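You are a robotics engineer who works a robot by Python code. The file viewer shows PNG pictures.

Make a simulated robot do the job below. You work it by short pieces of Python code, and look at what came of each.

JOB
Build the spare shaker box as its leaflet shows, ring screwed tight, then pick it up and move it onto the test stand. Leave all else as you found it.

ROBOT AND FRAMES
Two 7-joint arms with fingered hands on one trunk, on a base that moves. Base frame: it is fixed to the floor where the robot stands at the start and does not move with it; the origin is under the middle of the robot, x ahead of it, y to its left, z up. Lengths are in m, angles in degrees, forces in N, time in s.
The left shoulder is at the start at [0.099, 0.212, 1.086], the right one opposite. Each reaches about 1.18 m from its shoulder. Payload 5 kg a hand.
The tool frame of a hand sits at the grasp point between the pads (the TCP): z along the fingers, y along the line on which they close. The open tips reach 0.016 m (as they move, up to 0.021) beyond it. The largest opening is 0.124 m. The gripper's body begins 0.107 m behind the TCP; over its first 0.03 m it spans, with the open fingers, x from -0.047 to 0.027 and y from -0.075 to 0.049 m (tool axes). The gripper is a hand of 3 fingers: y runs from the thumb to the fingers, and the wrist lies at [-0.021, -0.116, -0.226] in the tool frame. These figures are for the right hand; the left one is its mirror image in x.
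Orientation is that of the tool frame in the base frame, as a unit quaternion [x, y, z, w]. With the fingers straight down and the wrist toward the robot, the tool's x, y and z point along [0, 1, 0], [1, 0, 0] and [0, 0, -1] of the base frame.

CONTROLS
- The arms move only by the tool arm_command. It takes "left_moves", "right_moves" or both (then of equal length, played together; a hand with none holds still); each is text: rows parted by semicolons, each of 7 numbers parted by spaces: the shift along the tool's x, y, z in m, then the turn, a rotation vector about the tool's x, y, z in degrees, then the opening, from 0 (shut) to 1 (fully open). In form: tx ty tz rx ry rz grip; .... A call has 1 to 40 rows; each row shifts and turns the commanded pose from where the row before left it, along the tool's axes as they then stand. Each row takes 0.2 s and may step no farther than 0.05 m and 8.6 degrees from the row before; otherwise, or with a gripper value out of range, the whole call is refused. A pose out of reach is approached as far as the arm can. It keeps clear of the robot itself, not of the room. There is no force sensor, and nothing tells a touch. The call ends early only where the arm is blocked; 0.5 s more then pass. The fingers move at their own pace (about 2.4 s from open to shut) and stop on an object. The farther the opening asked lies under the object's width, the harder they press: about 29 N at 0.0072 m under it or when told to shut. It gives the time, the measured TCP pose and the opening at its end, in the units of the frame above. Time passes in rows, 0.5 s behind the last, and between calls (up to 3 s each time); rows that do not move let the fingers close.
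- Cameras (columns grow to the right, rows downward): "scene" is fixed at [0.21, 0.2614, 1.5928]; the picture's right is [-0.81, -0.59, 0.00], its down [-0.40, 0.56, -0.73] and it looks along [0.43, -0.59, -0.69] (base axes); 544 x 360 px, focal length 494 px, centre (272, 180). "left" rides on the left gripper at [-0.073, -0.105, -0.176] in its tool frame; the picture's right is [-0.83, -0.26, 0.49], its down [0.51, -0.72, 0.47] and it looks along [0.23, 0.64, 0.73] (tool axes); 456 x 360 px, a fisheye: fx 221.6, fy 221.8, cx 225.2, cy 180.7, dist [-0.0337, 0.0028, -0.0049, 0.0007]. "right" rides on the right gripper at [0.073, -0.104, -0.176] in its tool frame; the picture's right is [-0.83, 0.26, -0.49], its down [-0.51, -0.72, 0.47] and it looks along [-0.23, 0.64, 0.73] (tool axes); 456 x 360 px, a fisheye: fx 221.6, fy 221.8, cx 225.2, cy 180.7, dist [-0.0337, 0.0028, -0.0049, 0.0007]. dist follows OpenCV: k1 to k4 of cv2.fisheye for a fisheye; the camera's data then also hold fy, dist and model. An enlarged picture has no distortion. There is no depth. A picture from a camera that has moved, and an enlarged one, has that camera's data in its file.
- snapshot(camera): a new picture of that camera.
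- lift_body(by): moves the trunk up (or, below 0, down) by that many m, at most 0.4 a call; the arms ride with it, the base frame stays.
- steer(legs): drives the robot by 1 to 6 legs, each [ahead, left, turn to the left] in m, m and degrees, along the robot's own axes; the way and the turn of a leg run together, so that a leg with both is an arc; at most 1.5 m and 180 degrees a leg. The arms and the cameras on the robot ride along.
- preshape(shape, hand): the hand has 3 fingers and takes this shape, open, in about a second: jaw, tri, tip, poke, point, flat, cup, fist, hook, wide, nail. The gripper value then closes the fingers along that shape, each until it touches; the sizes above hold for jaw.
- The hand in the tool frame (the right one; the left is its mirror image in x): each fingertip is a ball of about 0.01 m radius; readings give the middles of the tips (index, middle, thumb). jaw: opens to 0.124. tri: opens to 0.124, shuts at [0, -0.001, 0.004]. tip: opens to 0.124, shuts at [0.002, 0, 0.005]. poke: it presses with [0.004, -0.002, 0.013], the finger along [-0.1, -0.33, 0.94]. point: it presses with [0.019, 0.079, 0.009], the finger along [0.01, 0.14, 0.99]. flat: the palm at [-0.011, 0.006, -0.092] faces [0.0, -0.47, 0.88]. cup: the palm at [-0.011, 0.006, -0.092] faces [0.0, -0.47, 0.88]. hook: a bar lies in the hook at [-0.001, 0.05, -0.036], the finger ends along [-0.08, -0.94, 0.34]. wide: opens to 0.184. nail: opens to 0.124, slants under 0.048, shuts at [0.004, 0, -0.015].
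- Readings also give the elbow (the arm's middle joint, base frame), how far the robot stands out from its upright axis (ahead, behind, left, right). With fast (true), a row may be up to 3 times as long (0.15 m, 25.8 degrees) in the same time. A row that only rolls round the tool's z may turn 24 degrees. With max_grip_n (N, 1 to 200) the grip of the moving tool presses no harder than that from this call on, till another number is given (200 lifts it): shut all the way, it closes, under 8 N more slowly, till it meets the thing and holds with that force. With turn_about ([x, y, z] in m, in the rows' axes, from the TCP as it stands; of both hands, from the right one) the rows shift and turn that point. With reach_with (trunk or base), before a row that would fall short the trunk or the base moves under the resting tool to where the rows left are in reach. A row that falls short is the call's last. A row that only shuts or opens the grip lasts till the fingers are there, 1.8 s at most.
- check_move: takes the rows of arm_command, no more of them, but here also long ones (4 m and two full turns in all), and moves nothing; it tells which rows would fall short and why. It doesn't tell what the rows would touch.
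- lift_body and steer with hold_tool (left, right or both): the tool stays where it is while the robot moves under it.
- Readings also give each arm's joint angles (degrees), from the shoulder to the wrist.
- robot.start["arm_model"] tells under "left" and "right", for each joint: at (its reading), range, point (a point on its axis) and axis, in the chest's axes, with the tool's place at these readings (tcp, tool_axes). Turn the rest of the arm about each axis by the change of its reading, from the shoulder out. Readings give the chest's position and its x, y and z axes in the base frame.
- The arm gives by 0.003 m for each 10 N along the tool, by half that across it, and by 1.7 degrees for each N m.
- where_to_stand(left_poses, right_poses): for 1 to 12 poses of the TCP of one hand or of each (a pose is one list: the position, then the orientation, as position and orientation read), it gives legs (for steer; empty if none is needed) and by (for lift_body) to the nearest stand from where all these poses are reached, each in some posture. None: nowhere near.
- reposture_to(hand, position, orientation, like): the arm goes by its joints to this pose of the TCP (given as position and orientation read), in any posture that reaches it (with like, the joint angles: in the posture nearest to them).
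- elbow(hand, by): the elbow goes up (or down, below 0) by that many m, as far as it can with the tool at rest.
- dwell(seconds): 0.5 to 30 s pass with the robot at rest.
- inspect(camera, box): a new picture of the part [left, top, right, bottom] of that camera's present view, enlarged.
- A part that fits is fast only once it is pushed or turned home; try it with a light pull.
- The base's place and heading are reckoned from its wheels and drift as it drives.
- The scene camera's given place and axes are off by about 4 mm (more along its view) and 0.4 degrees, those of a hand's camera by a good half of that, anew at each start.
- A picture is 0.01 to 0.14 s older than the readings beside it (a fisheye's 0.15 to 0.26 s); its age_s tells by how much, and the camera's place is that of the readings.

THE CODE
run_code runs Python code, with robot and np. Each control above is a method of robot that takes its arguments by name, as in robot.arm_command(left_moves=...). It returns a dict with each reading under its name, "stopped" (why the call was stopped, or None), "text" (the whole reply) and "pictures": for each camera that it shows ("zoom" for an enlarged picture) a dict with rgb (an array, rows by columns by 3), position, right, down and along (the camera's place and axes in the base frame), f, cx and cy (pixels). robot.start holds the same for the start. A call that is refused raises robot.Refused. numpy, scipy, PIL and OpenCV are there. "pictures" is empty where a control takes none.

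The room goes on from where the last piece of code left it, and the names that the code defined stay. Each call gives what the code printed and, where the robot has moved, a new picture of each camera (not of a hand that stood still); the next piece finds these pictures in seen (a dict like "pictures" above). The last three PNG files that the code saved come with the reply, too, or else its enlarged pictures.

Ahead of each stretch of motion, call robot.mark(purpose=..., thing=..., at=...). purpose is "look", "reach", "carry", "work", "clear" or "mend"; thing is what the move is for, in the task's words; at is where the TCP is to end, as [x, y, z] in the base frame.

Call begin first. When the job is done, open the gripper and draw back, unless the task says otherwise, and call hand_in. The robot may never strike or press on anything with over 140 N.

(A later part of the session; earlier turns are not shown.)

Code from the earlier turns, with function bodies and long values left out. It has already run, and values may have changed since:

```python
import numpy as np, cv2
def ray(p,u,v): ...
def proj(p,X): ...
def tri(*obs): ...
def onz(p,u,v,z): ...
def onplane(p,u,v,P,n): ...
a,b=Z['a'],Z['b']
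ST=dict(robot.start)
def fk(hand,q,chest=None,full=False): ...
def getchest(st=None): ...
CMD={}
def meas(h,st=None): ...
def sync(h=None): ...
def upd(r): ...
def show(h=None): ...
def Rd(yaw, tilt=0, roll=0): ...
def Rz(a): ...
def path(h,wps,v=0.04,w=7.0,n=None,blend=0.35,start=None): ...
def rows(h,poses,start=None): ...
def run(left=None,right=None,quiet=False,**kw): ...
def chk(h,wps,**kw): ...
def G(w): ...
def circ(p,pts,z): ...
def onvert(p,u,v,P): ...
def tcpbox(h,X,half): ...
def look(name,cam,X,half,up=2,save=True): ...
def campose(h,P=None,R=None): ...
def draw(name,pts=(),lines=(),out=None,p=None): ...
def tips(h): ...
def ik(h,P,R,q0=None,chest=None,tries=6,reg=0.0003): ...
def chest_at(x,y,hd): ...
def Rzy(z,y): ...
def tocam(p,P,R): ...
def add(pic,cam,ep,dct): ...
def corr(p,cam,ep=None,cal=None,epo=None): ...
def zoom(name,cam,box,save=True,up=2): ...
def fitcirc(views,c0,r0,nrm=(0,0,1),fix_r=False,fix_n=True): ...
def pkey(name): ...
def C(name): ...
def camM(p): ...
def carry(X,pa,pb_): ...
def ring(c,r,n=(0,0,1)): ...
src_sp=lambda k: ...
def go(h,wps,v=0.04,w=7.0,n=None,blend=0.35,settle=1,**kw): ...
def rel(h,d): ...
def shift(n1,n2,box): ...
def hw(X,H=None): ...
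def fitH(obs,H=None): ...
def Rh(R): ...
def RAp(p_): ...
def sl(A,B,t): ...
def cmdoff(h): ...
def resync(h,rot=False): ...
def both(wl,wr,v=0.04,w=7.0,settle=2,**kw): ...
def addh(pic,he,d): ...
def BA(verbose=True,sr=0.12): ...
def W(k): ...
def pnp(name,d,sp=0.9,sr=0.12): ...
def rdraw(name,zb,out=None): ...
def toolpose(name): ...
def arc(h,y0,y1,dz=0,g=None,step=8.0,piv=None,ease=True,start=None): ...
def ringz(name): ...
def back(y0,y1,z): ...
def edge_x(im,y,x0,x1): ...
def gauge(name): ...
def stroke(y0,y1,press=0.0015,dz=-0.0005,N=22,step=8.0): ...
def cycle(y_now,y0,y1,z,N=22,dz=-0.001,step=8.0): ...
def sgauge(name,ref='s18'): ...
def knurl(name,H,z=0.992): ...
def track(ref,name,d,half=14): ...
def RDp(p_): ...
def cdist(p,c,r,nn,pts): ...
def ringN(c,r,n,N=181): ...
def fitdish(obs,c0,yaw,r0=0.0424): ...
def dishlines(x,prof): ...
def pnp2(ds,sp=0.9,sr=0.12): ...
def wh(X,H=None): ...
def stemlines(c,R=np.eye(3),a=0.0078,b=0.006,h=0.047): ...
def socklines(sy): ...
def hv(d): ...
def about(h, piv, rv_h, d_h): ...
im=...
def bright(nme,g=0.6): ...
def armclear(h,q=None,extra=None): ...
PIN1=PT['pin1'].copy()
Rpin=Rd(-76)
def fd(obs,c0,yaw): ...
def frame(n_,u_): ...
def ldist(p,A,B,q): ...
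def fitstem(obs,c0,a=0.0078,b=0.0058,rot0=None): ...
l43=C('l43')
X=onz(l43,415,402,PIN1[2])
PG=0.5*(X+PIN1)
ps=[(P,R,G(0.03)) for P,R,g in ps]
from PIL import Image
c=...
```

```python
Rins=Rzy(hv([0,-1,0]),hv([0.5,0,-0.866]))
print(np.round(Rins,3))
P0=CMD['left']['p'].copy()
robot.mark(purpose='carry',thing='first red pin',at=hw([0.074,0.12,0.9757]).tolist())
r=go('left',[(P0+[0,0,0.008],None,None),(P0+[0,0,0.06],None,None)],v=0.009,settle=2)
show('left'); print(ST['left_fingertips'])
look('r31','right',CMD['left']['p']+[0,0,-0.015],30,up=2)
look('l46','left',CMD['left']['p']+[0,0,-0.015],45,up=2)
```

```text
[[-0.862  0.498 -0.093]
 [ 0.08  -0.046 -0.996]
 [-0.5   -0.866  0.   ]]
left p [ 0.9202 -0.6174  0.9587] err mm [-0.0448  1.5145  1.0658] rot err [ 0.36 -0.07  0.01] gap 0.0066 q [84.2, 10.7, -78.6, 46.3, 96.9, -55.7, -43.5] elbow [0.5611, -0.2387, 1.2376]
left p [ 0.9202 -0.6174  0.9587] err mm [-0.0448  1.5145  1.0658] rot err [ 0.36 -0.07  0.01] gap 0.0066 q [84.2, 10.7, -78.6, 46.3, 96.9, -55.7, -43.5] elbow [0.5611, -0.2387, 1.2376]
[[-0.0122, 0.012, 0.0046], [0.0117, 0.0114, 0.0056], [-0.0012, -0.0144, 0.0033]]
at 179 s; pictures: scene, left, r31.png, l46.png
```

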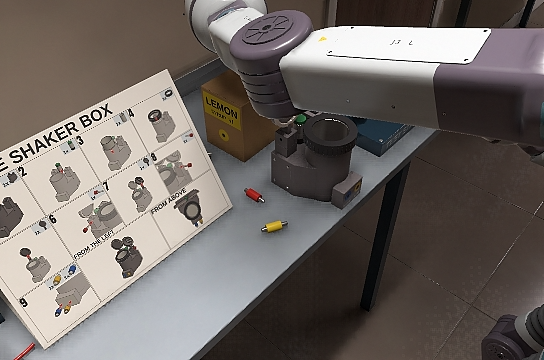

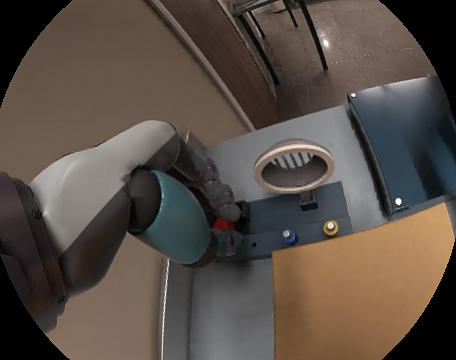

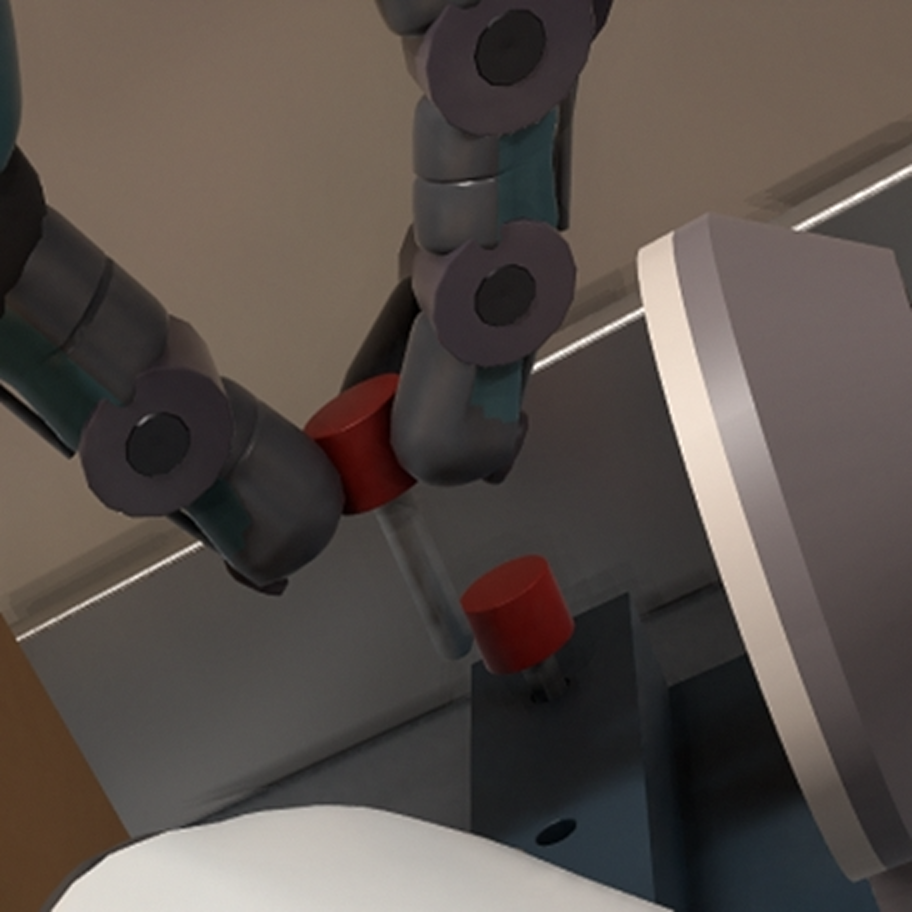

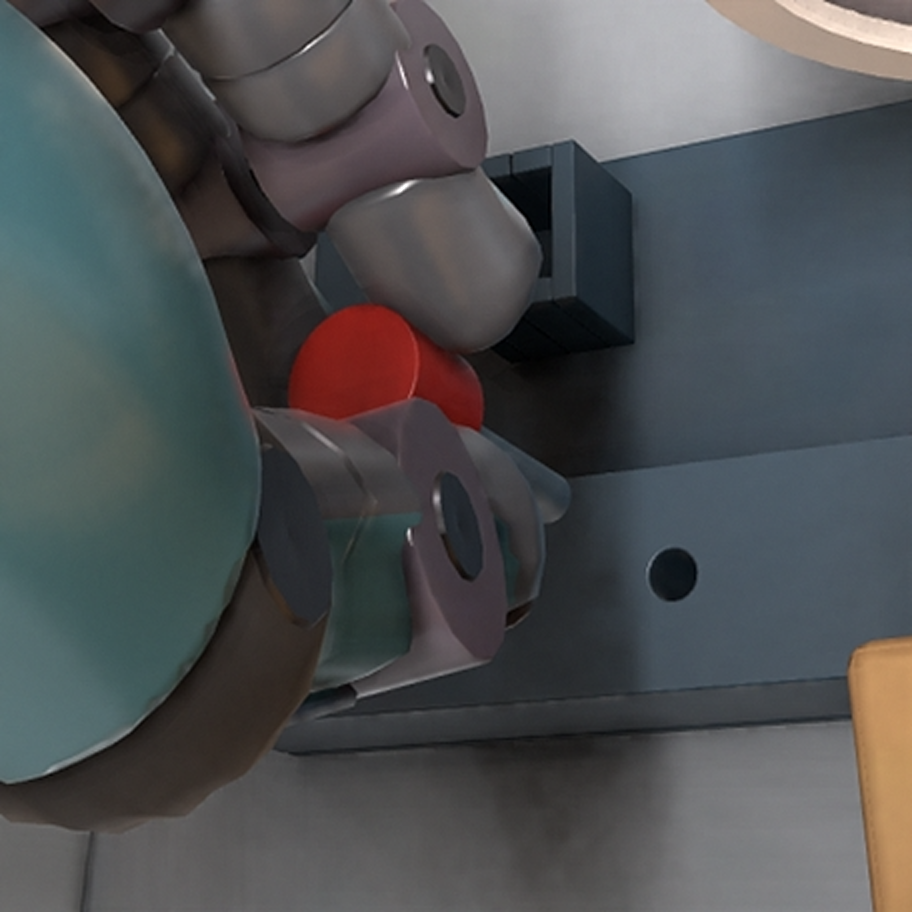

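```python
print(C('r31')['rgb'].shape, C('r31')['cx'], C('r31')['f'])
pl,Rl=meas('left')[:2]
print(pl,Rl)
import matplotlib
a=tri((C('r31'),355,404),(C('l46'),354,372)); print(a)
b=tri((C('r31'),456,648),(C('l46'),552,499)); print(b)
im=Image.fromarray(C('r31')['rgb']).crop((280,340,520,700)).resize((720,1080),Image.LANCZOS)
im=Image.fromarray((255*(np.array(im)/255.)**0.6).astype('uint8')); im.save('/tmp/a.png')
im=Image.fromarray(C('l46')['rgb']).crop((270,280,610,560)).resize((1020,840),Image.LANCZOS)
im=Image.fromarray((255*(np.array(im)/255.)**0.7).astype('uint8')); im.save('/tmp/b.png')
```

```text
(912, 912, 3) -505.9 2346.4
[ 0.9202 -0.6174  0.9587] [[ 0.9703  0.2421  0.0013]
 [ 0.2421 -0.9702  0.0062]
 [ 0.0027 -0.0057 -1.    ]]
Traceback (most recent call last):
  File "code112", line 4, in <module>
    import matplotlib
ModuleNotFoundError: No module named 'matplotlib'
at 179 s; pictures: none, as the robot has not moved
```

```python
a=tri((C('r31'),355,404),(C('l46'),354,372)); print(a)
b=tri((C('r31'),456,648),(C('l46'),552,499)); print(b)
im=Image.fromarray(C('r31')['rgb']).crop((280,340,520,700)).resize((720,1080),Image.LANCZOS)
im=Image.fromarray((255*(np.array(im)/255.)**0.6).astype('uint8')); im.save('/tmp/a.png')
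im=Image.fromarray(C('l46')['rgb']).crop((270,280,610,560)).resize((1020,840),Image.LANCZOS)
im=Image.fromarray((255*(np.array(im)/255.)**0.7).astype('uint8')); im.save('/tmp/b.png')
```

```text
(array([ 0.92  , -0.6189,  0.9611]), array([0.0001, 0.0001]))
(array([ 0.919 , -0.6175,  0.9167]), array([0.0004, 0.0004]))
at 179 s; pictures: a.png, b.png
```

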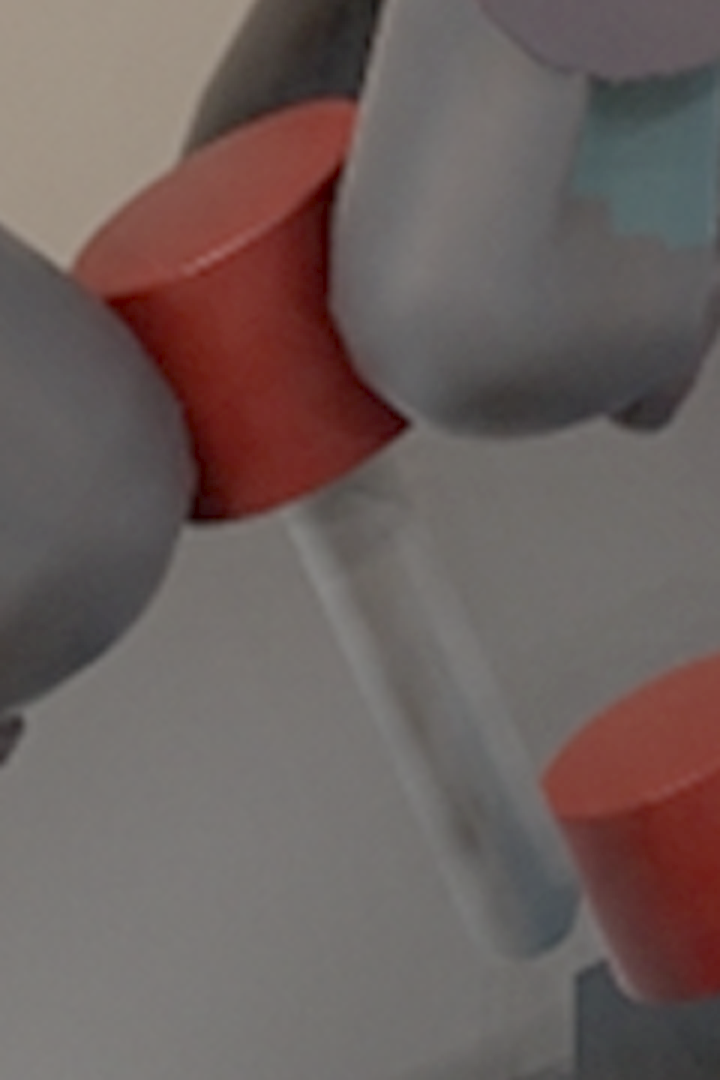

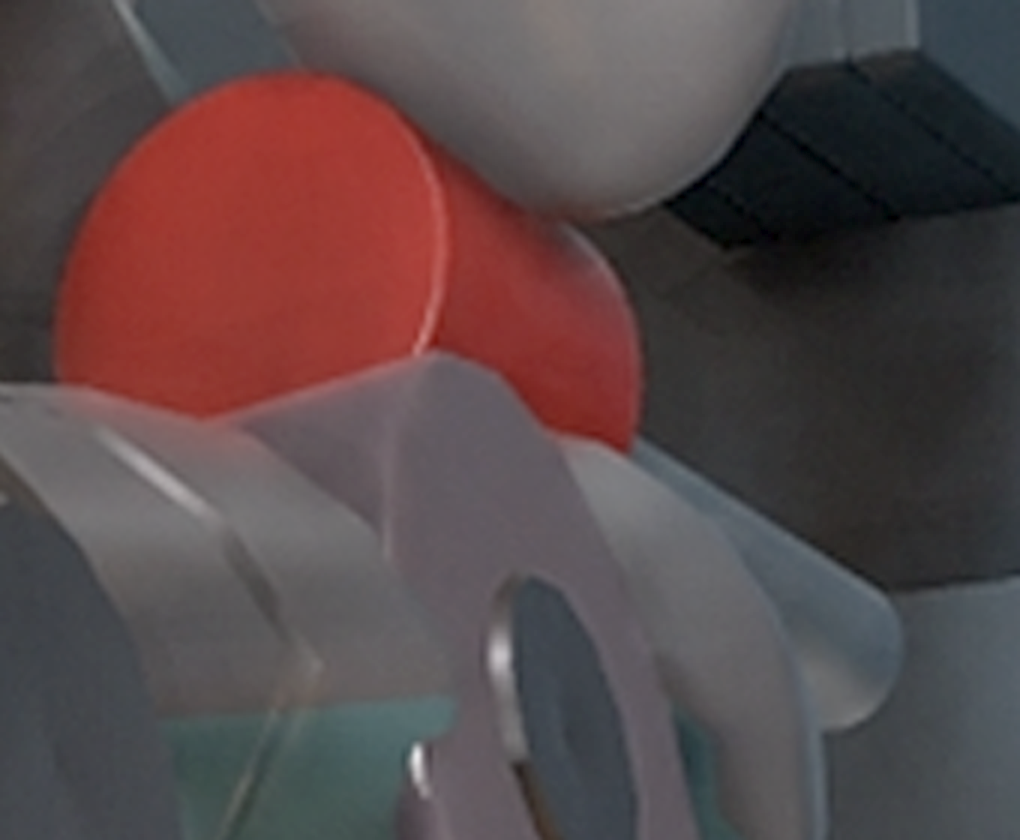

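```python
a=tri((C('r31'),352.7,406),(C('l46'),353.3,374)); b=tri((C('r31'),453.3,640),(C('l46'),546,499.3)); print(a,b)
at=Rl.T@(a[0]-pl); bt=Rl.T@(b[0]-pl); print('head top',at,'tip centre',bt,'len',np.linalg.norm(bt-at)); ax=(bt-at)/np.linalg.norm(bt-at); print(ax,np.degrees(ax[:2]))
Ppre=hw([0.074,0.0599+0.045+0.02,0.9757])
print(Ppre)
wps=[(np.array([0.915,-0.61,1.08]),None,None),(np.array([0.74,-0.36,1.16]),sl(Rpin,Rins,0.45),None),(hw([0.074,0.15,1.08]),sl(Rpin,Rins,0.85),None),(Ppre,Rins,None)]
ps=path('left',wps,v=0.04,w=7.5)
print(len(ps))
q=np.array(ST['left_joint angles'])
for i,(P,R,g) in enumerate(ps):
    o=ik('left',P,R,q0=q)
    if i==0: print(o)
    q=np.array(o[0]) if isinstance(o,tuple) else o
    print(i,np.round(P,3),np.round(R[:,2],2),np.round(R[:,1],2),np.round(q,0), np.round(o[1:],3) if False else '')
print(chk('left',wps,v=0.04,w=7.5))
```

```text
(array([ 0.92  , -0.6186,  0.961 ]), array([0.0002, 0.0002])) (array([ 0.9194, -0.6174,  0.9179]), array([0.0001, 0.0001]))
head top [-0.0005  0.0011 -0.0023] tip centre [-0.0009  0.      0.0408] len 0.04317534148203436
[-0.0105 -0.0253  0.9996] [-0.6024 -1.4479]
[ 0.6532 -0.3068  0.9757]
24
(array([ 80.1262,  10.0805, -65.6807,  48.2811,  85.2482, -61.7747, -42.0076]), np.float64(5.813844760152996e-06), np.float64(0.011971477594812414), array([ 0.5527, -0.2411,  1.2111]))
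0 [ 0.919 -0.618  0.976] [ 0.  0. -1.] [ 0.24 -0.97  0.  ] [ 80.  10. -66.  48.  85. -62. -42.] 
1 [ 0.918 -0.615  1.01 ] [ 0.  0. -1.] [ 0.24 -0.97  0.  ] [ 82.  11. -66.  51.  86. -63. -40.] 
2 [ 0.916 -0.612  1.049] [ 0.  0. -1.] [ 0.24 -0.97  0.  ] [ 84.  13. -67.  54.  87. -65. -37.] 
3 [ 0.907 -0.599  1.077] [-0.02 -0.01 -1.  ] [ 0.26 -0.96  0.  ] [ 86.  16. -67.  58.  88. -66. -33.] 
4 [ 0.89  -0.574  1.091] [-0.11 -0.05 -0.99] [ 0.35 -0.94  0.  ] [ 85.  20. -67.  62.  90. -68. -25.] 
5 [ 0.87  -0.546  1.101] [-0.2  -0.09 -0.98] [ 0.43 -0.9  -0.  ] [ 84.  24. -66.  68.  92. -69. -18.] 
6 [ 0.85  -0.517  1.11 ] [-0.27 -0.14 -0.95] [ 0.51 -0.86 -0.02] [ 83.  29. -65.  73.  95. -69. -11.] 
7 [ 0.83  -0.488  1.119] [-0.34 -0.2  -0.92] [ 0.58 -0.82 -0.04] [ 82.  33. -63.  77.  97. -70.  -4.] 
8 [ 0.81  -0.459  1.128] [-0.41 -0.26 -0.88] [ 0.64 -0.76 -0.07] [ 80.  37. -62.  81.  99. -70.   3.] 
9 [ 0.79  -0.431  1.137] [-0.46 -0.33 -0.83] [ 0.7  -0.71 -0.11] [ 78.  42. -60.  85. 101. -70.   9.] 
10 [ 0.771 -0.405  1.144] [-0.5  -0.4  -0.77] [ 0.75 -0.65 -0.15] [ 76.  45. -57.  89. 103. -70.  16.] 
11 [ 0.754 -0.382  1.147] [-0.53 -0.47 -0.71] [ 0.79 -0.58 -0.2 ] [ 72.  49. -54.  91. 105. -70.  22.] 
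12 [ 0.738 -0.363  1.146] [-0.55 -0.54 -0.64] [ 0.81 -0.52 -0.26] [ 68.  52. -50.  94. 106. -70.  28.] 
13 [ 0.724 -0.347  1.142] [-0.55 -0.6  -0.57] [ 0.83 -0.46 -0.32] [ 63.  54. -46.  96. 106. -70.  33.] 
14 [ 0.712 -0.334  1.134] [-0.55 -0.67 -0.5 ] [ 0.84 -0.39 -0.38] [ 58.  55. -41.  98. 107. -69.  39.] 
15 [ 0.701 -0.324  1.123] [-0.53 -0.73 -0.43] [ 0.83 -0.33 -0.45] [ 52.  56. -37. 100. 106. -68.  45.] 
16 [ 0.69  -0.314  1.113] [-0.5  -0.79 -0.36] [ 0.81 -0.28 -0.51] [ 46.  57. -31. 102. 106. -68.  51.] 
17 [ 0.68  -0.304  1.103] [-0.45 -0.84 -0.29] [ 0.79 -0.22 -0.58] [ 39.  57. -26. 104. 106. -67.  57.] 
18 [ 0.669 -0.294  1.092] [-0.4  -0.89 -0.22] [ 0.75 -0.18 -0.64] [ 33.  57. -21. 106. 105. -66.  63.] 
19 [ 0.659 -0.287  1.078] [-0.34 -0.93 -0.16] [ 0.7  -0.13 -0.7 ] [ 26.  57. -16. 107. 104. -65.  68.] 
20 [ 0.655 -0.289  1.051] [-0.27 -0.96 -0.1 ] [ 0.64 -0.1  -0.76] [ 22.  55. -14. 108. 102. -63.  74.] 
21 [ 0.654 -0.297  1.015] [-0.19 -0.98 -0.05] [ 0.58 -0.07 -0.81] [ 18.  52. -13. 108. 100. -61.  79.] 
22 [ 0.653 -0.304  0.988] [-0.12 -0.99 -0.01] [ 0.52 -0.05 -0.85] [ 16.  50. -13. 107.  97. -59.  83.] 
23 [ 0.653 -0.307  0.976] [-0.09 -1.    0.  ] [ 0.5  -0.05 -0.87] [ 15.  49. -13. 107.  96. -58.  85.] 
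every row is in reach
left fingertips at the last pose, as now bent (base frame): [[0.67, -0.311, 0.973], [0.649, -0.31, 0.962], [0.648, -0.308, 0.99]]
{'stopped': None, 'text': 'every row is in reach\nleft fingertips at the last pose, as now bent (base frame): [[0.67, -0.311, 0.973], [0.649, -0.31, 0.962], [0.648, -0.308, 0.99]]', 'every row is in reach': '', 'left fingertips at the last pose, as now bent (base frame)': [[0.67, -0.311, 0.973], [0.649, -0.31, 0.962], [0.648, -0.308, 0.99]], 'pictures': {}}
at 179 s; pictures: scene
```

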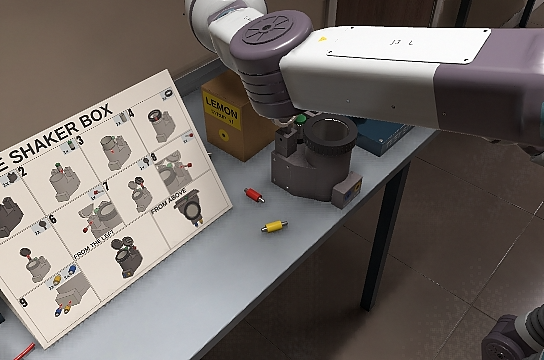

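```python
pin_at,pin_bt=at.copy(),bt.copy()
# tool orientation so that the pin axis is along -y_h
from scipy.spatial.transform import Rotation as Rot
def align(R,ax_t,target):
    a=R@ax_t; v=np.cross(a,target); s=np.linalg.norm(v)
    return Rot.from_rotvec(v/s*np.arcsin(s)).as_matrix()@R if s>1e-9 else R
Rins1=align(Rins,ax,hv([0,-1,0]))
tipc=hw([0.074,0.0599+0.003+0.006,0.9757])
Ppre=tipc-Rins1@pin_bt
wps=[(np.array([0.915,-0.61,1.08]),None,None),(np.array([0.735,-0.35,1.165]),sl(Rpin,Rins1,0.48),None),(hw([0.06,0.17,1.07]),sl(Rpin,Rins1,0.88),None),(Ppre+hv([0,0.015,0.003]),Rins1,None),(Ppre,Rins1,None)]
ps=path('left',wps,v=0.04,w=7.5)
A=np.array([0.69,-0.258,0.851]);B=np.array([0.837,-0.276,1.116]); u=(B-A)/np.linalg.norm(B-A); e=np.array([0.12,0.99,0]); e/=np.linalg.norm(e); nl=np.cross(e,u); 
if nl[0]>0: nl=-nl
hp=np.array([[x,y,z] for x in(-0.03,0.04) for y,z in [(0.025,0.015),(0.055,-0.05),(0.06,-0.1),(0.05,-0.14),(-0.075,-0.12),(-0.05,-0.05),(-0.03,0.01),(-0.05,-0.22),(-0.17,-0.24)]]+[[-0.1,-0.105,-0.176]])
dc=hw([0.074,0.0442,1.048])
for i,(P,R,g) in enumerate(ps):
    X=P+hp@R.T; d=X-A; s=d@u; t=d@e; n=d@nl
    dl=np.sqrt(n**2+np.maximum(0,s-0.304)**2+np.maximum(0,-t)**2).min()
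    tp=P+R@pin_bt
    print(i,np.round(P,3),'leaf %.3f'%dl,'dish %.3f'%(min(np.linalg.norm(tp-dc),np.linalg.norm(X-dc,axis=1).min())-0.0424))
print(chk('left',wps,v=0.04,w=7.5)['text'])
```

```text
0 [ 0.919 -0.618  0.975] leaf 0.209 dish 0.196
1 [ 0.918 -0.615  1.009] leaf 0.225 dish 0.210
2 [ 0.916 -0.612  1.047] leaf 0.247 dish 0.230
3 [ 0.908 -0.6    1.076] leaf 0.258 dish 0.242
4 [ 0.892 -0.577  1.091] leaf 0.243 dish 0.230
5 [ 0.873 -0.55   1.1  ] leaf 0.211 dish 0.201
6 [ 0.854 -0.522  1.109] leaf 0.180 dish 0.174
7 [ 0.835 -0.495  1.118] leaf 0.151 dish 0.150
8 [ 0.816 -0.467  1.127] leaf 0.123 dish 0.129
9 [ 0.797 -0.44   1.136] leaf 0.103 dish 0.114
10 [ 0.778 -0.412  1.144] leaf 0.094 dish 0.094
11 [ 0.76  -0.388  1.149] leaf 0.099 dish 0.077
12 [ 0.744 -0.366  1.151] leaf 0.072 dish 0.065
13 [ 0.729 -0.347  1.148] leaf 0.046 dish 0.057
14 [ 0.715 -0.332  1.142] leaf 0.033 dish 0.049
15 [ 0.703 -0.319  1.132] leaf 0.039 dish 0.042
16 [ 0.691 -0.307  1.12 ] leaf 0.047 dish 0.036
17 [ 0.68  -0.296  1.108] leaf 0.055 dish 0.033
18 [ 0.668 -0.285  1.096] leaf 0.060 dish 0.034
19 [ 0.656 -0.273  1.084] leaf 0.065 dish 0.039
20 [ 0.647 -0.267  1.068] leaf 0.068 dish 0.041
21 [ 0.646 -0.276  1.039] leaf 0.057 dish 0.030
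22 [ 0.65  -0.294  1.004] leaf 0.039 dish 0.027
23 [ 0.652 -0.309  0.98 ] leaf 0.028 dish 0.031
24 [ 0.651 -0.322  0.976] leaf 0.026 dish 0.021
every row is in reach
left fingertips at the last pose, as now bent (base frame): [[0.668, -0.326, 0.974], [0.646, -0.325, 0.963], [0.645, -0.323, 0.991]]
every row is in reach
left fingertips at the last pose, as now bent (base frame): [[0.668, -0.326, 0.974], [0.646, -0.325, 0.963], [0.645, -0.323, 0.991]]
at 179 s; pictures: scene
```

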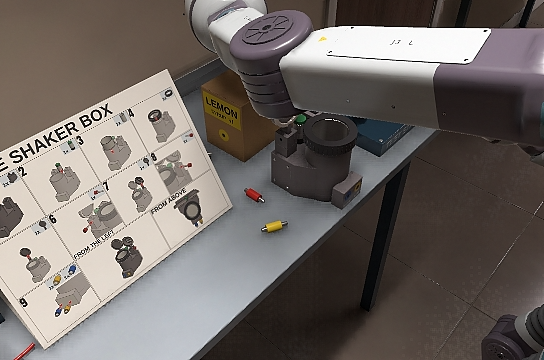

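```python
wps[1]=(np.array([0.728,-0.352,1.178]),sl(Rpin,Rins1,0.48),None)
robot.mark(purpose='carry',thing='first red pin',at=Ppre.tolist())
r=go('left',wps,v=0.04,w=7.5,settle=3)
print(ST['left_fingertips'])
hL=W('holeL')
look('l47','left',hL+hv([0,0.01,0]),45)
look('s32','scene',hL+hv([0,0.015,0]),40)
```

```text
left p [ 0.6515 -0.3207  0.9778] err mm [0.6455 1.1097 1.4529] rot err [ 0.41  0.1  -0.32] gap 0.0049 q [64.7, 71.3, -84.6, 108.4, 129.7, -26.0, 69.8] elbow [0.2993, 0.1825, 1.2576]
[[-0.0126, 0.0113, 0.0045], [0.0126, 0.0102, 0.005], [-0.0002, -0.0138, 0.0033]]
at 185 s; pictures: scene, left, l47.png, s32.png
```

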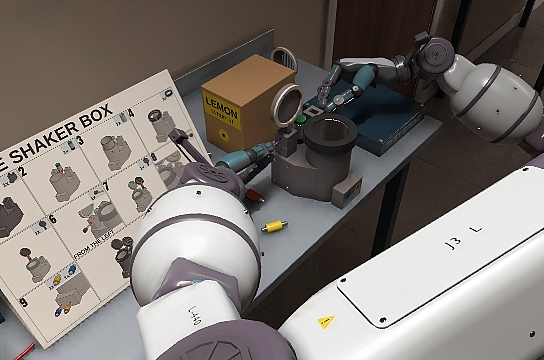

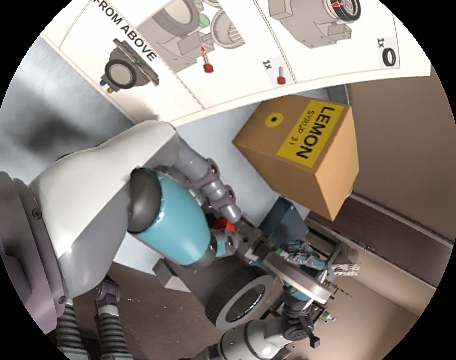

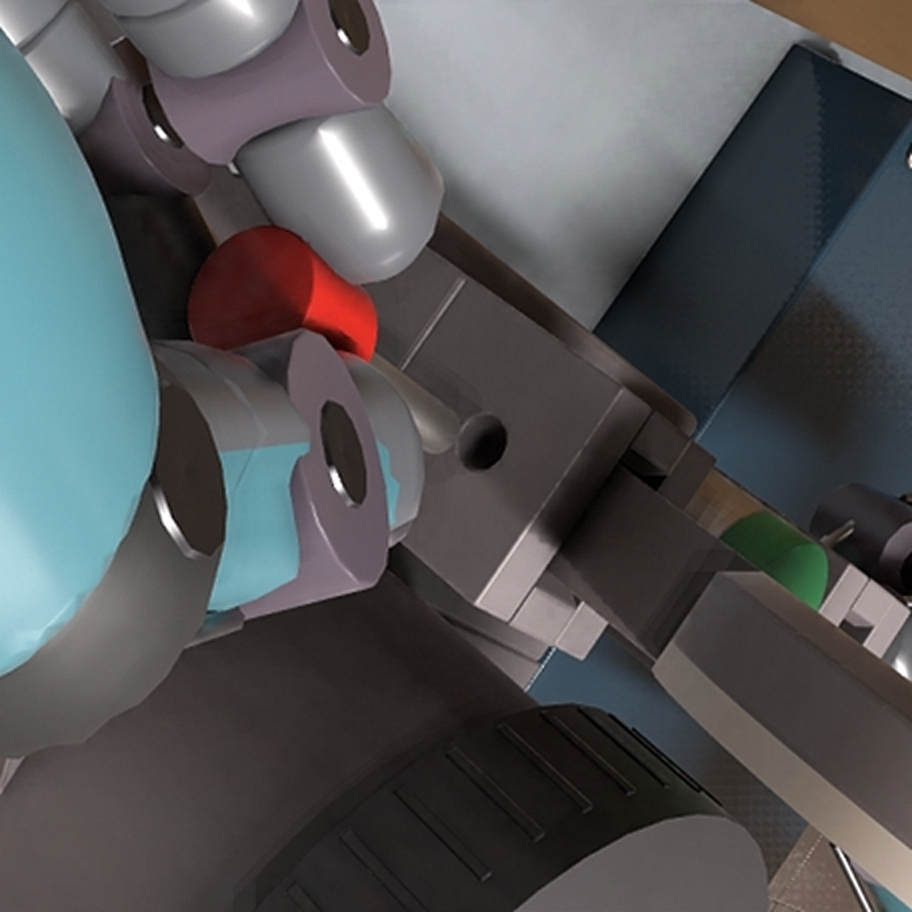

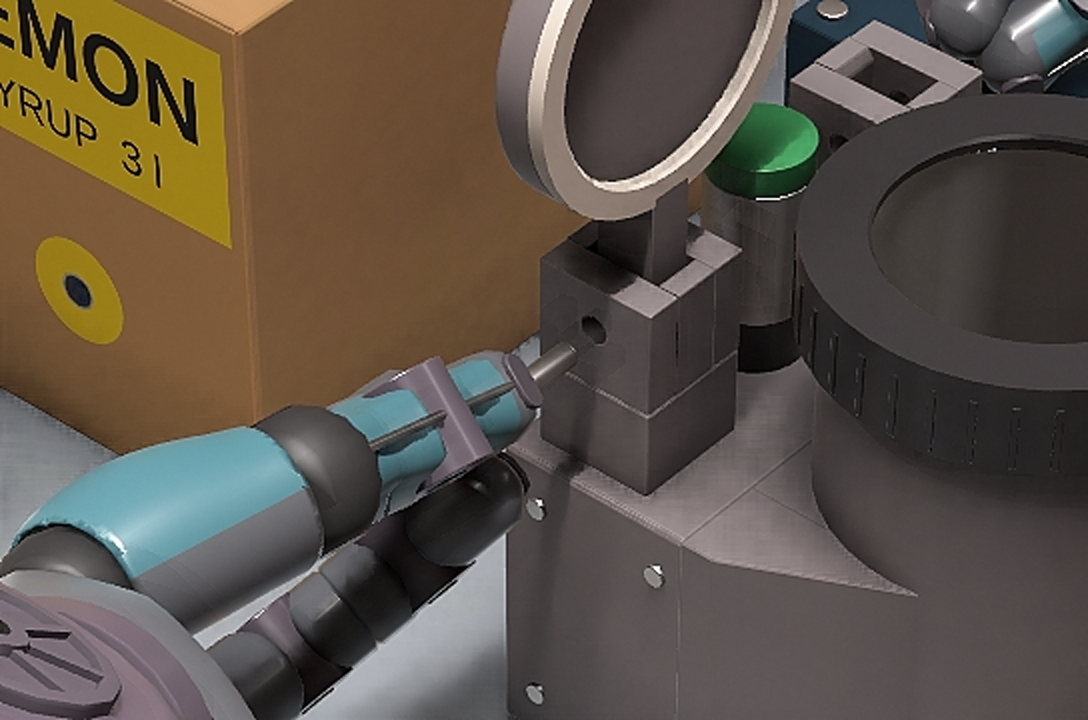

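```python
def crop(name,box,k,g=0.65,out=None):
    im=Image.fromarray(C(name)['rgb']).crop(box); im=im.resize((im.width*k,im.height*k),Image.BICUBIC)
    im=Image.fromarray((255*(np.array(im)/255.)**g).astype('uint8')); im.save(out or f'/tmp/c_{name}.png')
crop('l47',(340,300,660,630),3)
crop('s32',(500,220,760,430),4)
for n in ['l47','s32']:
    print(n,{k:np.round(proj(C(n),W(k)),1).tolist() for k in ['holeL','L++','L-+','L--','L+-','Lbot']})
pl,Rl=meas('left')[:2]
for n in ['l47','s32']: print(n,proj(C(n),pl+Rl@pin_bt),proj(C(n),pl+Rl@pin_at))
```

```text
l47 {'holeL': [470.9, 440.0], 'L++': [610.7, 385.0], 'L-+': [462.1, 601.0], 'L--': [571.1, 657.7], 'L+-': [704.0, 459.0], 'Lbot': [213.1, 380.9]}
s32 {'holeL': [593.9, 328.8], 'L++': [540.3, 257.5], 'L-+': [650.7, 316.4], 'L--': [742.0, 248.6], 'L+-': [633.1, 192.7], 'Lbot': [647.2, 493.9]}
l47 [440.6651 419.1116] [255.3789 298.0068]
s32 [562.9351 346.36  ] [429.9749 441.3531]
at 185 s; pictures: c_l47.png, c_s32.png
```

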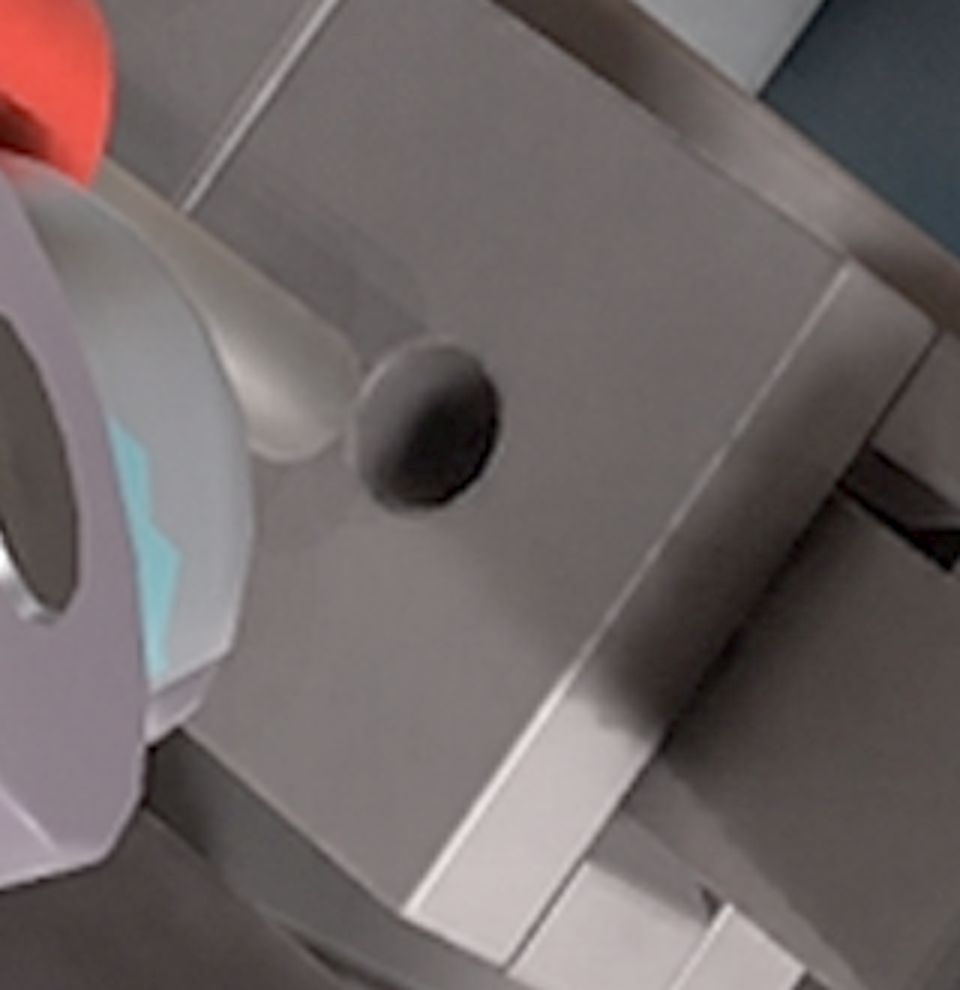

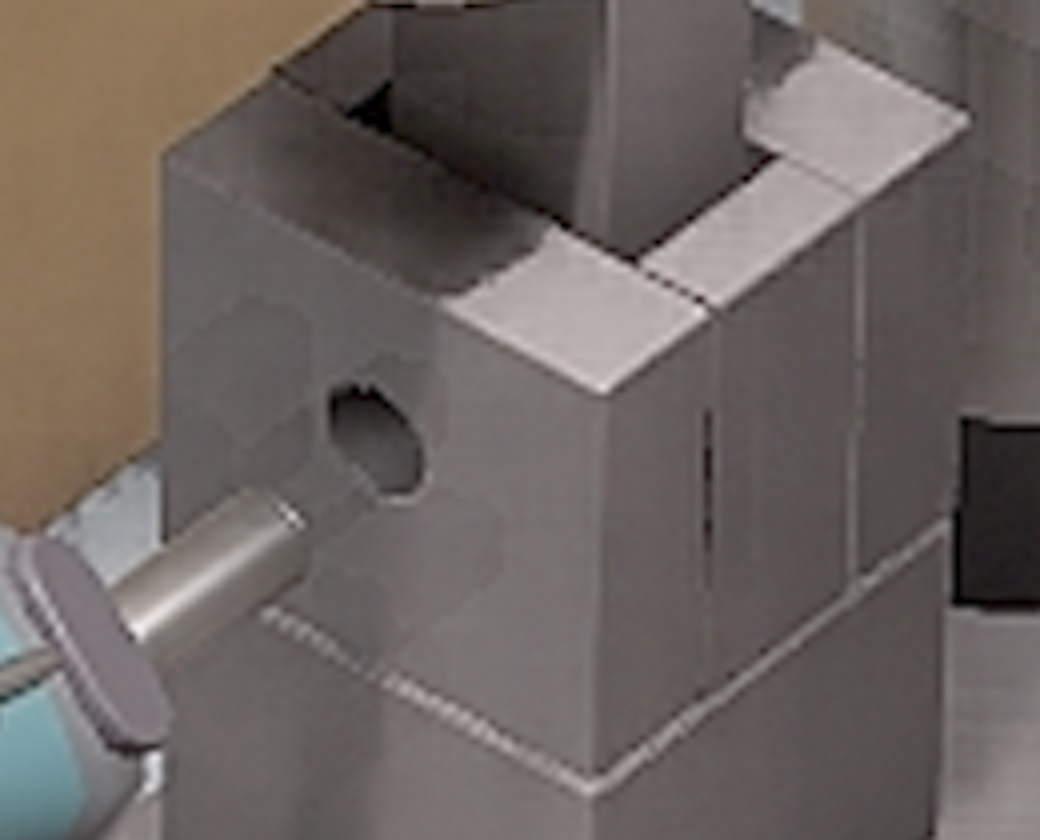

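```python
dl={'holeL':(481.7,441.7),'L++':(622.7,387.3),'L-+':(475,604),'Lseam3':(509.3,624)}
ds={'holeL':(594.2,330),'L++':(540.7,259.5),'L-+':(650.7,318.2),'L--':(742,250),'Lseam3':(678,298),'Lbot':(647,493.5)}
o=pnp2({'l47':dl,'s32':ds}); print(o if not isinstance(o,dict) else o.keys())
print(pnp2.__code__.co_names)
```

```text
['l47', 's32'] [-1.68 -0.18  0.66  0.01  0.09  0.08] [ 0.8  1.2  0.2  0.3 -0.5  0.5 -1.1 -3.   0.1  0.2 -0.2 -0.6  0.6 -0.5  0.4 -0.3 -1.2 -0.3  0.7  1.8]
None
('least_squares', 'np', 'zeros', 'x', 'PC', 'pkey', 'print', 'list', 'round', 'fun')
at 185 s; pictures: none, as the robot has not moved
```

```python
t=tri((C('l47'),438,429),(C('s32'),567,354)); h=tri((C('l47'),481.7,441.7),(C('s32'),594.2,330))
print(t,h,wh(t[0]),wh(h[0]))
print('offset mm',(wh(t[0])-wh(h[0]))*1000)
# pin head top centre (left view only) and shaft line in the scene
crop('l47',(170,200,470,480),3)
print(Rl.T@(t[0]-pl))
print(C('l47')['position'], wh(C('l47')['position']), wh(C('s32')['position']))
```

```text
(array([ 0.6468, -0.3606,  0.9761]), array([0., 0.])) (array([ 0.6473, -0.3716,  0.9754]), array([0.0001, 0.0001])) [0.0726 0.0707 0.9761] [0.0741 0.0598 0.9754]
offset mm [-1.4882 10.9131  0.677 ]
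[ 0.001  -0.0001  0.0402]
[ 0.6788 -0.1522  1.1101] [0.0851 0.2812 1.1101] [-0.4193  0.646   1.5885]
at 185 s; pictures: c_l47.png
```

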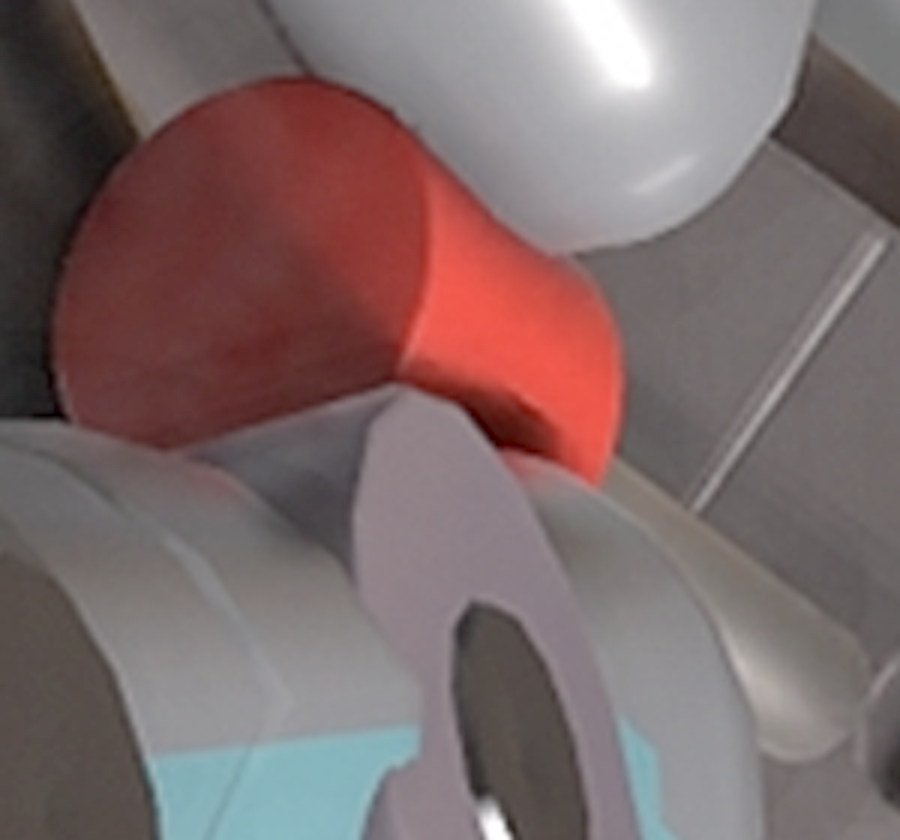

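```python
hd=onplane(C('l47'),251,296.7,t[0]+hv([0,0.043,0]),hv([0,1,0])); print(wh(hd),wh(t[0]),(wh(hd)-wh(t[0]))*1000)
# shaft line in scene
for s in [0,0.01,0.015]:
    X=t[0]+(hd-t[0])*s/0.043; print(s,(proj(C('s32'),X)-[500,220])*4)
print('right tips',[np.round(wh(x),4) for x in tips('right')])
print('left tips',[np.round(wh(x),4) for x in tips('left')])
```

```text
[0.0738 0.1137 0.9752] [0.0726 0.0707 0.9761] [ 1.2122 43.     -0.8598]
0 [268.0479 535.2374]
0.01 [144.0528 623.9487]
0.015 [ 81.5553 668.6621]
right tips [array([ 0.0818, -0.0885,  0.9767]), array([ 0.0781, -0.0979,  0.9577]), array([ 0.0701, -0.0928,  0.9709])]
left tips [array([0.0901, 0.1065, 0.9741]), array([0.0677, 0.1064, 0.9625]), array([0.0669, 0.1072, 0.9897])]
at 185 s; pictures: none, as the robot has not moved
```

```python
def rotv(a,b):
    a=a/np.linalg.norm(a); b=b/np.linalg.norm(b); v=np.cross(a,b); s=np.linalg.norm(v)
    return Rot.from_rotvec(v/s*np.arctan2(s,a@b)).as_matrix()
dR=rotv(hd-t[0],hv([0,1,0]))
tipw=t[0]; tgt=h[0]+hv([0,0.0028,0])
Pc,Rc=CMD['left']['p'],CMD['left']['R']
Pn=tgt+dR@(Pc-tipw); Rn=dR@Rc
print(np.round((Pn-Pc)*1000,1))
robot.mark(purpose='carry',thing='first red pin',at=Pn.tolist())
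r=both([(Pn,Rn,None)],[(CMD['right']['p']+hv([0,0.017,0]),None,None)],v=0.008,settle=3)
look('l48','left',hL+hv([0,0.004,0]),22)
look('s33','scene',hL+hv([0,0.004,0.005]),20)
look('r32','right',W('holeR'),40)
```

```text
[-0.4 -8.1  0.1]
left p [ 0.6521 -0.3267  0.977 ] err mm [1.6115 3.2399 0.5502] rot err [ 0.18 -0.01 -0.35] gap 0.0049 q [66.8, 71.3, -86.9, 110.1, 125.3, -23.2, 75.1] elbow [0.2975, 0.1802, 1.2665]
right p [ 0.6363 -0.5107  0.9722] err mm [-0.2047 -1.7809 -0.4055] rot err [-0.   -0.24 -0.01] gap 0.0 q [11.5, 14.0, -10.1, 114.6, 59.1, -52.6, 33.9] elbow [0.084, -0.778, 0.9002]
at 186 s; pictures: scene, right, left, l48.png, s33.png, r32.png
```

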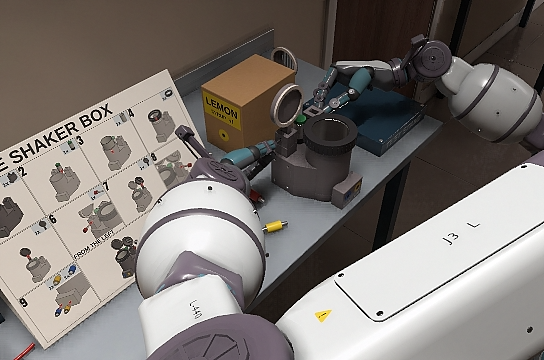

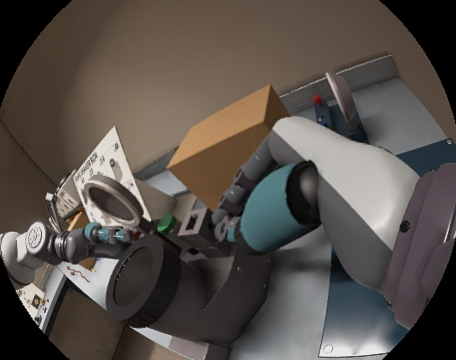

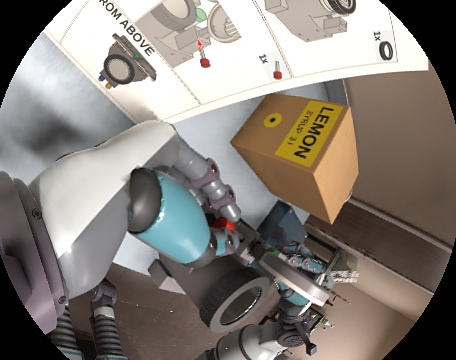

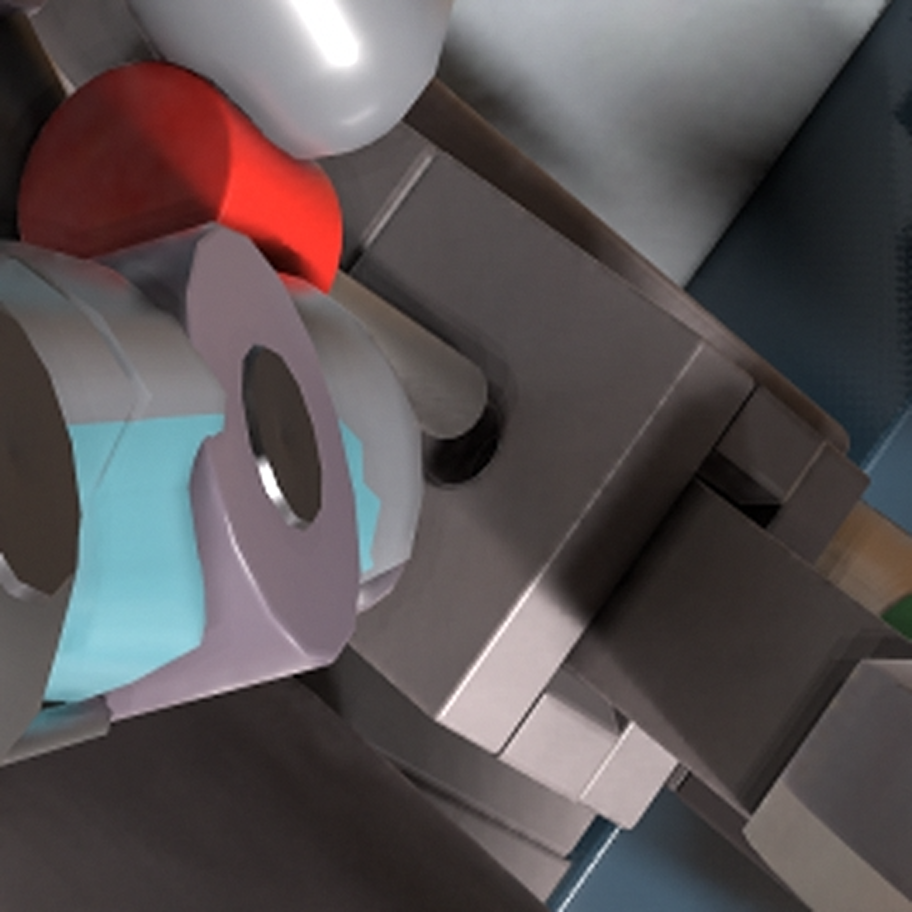

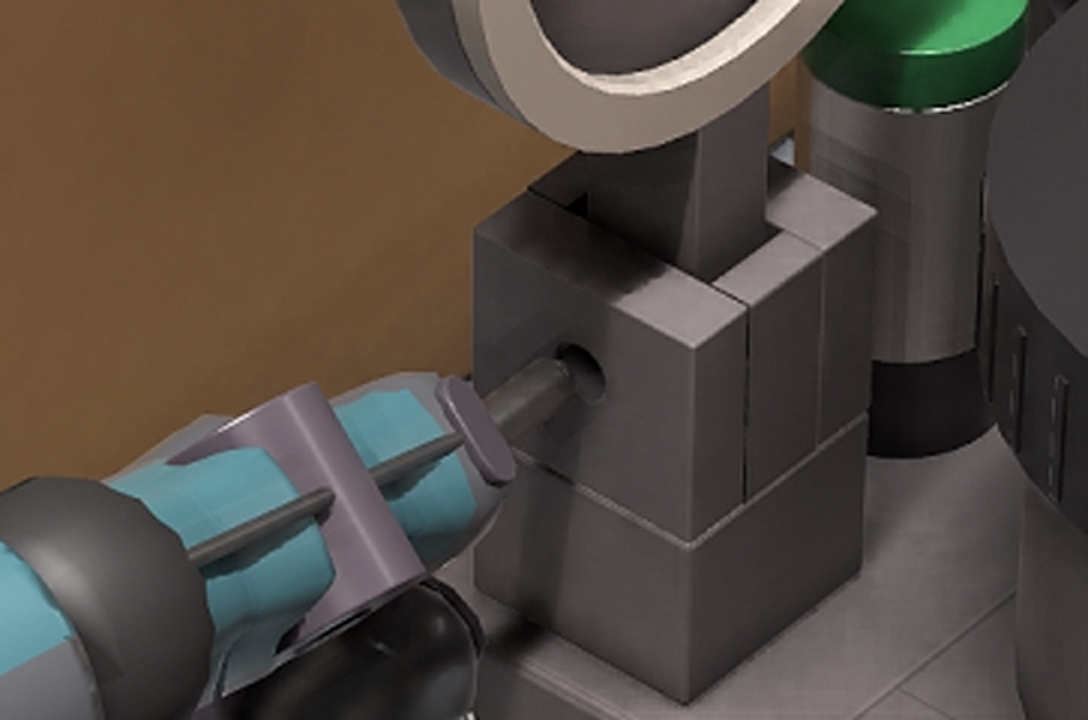

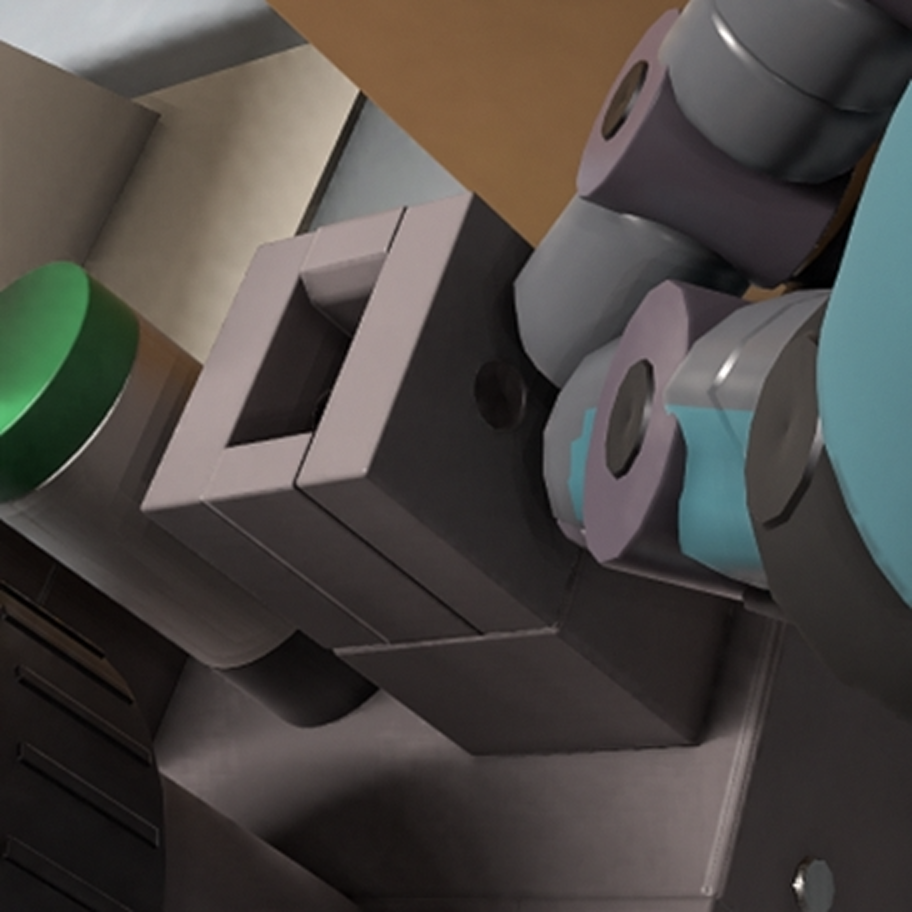

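```python
crop('l48',(360,300,560,520),5,0.55)
crop('s33',(470,310,650,470),5,0.55)
```

```text
at 186 s; pictures: c_l48.png, c_s33.png
```

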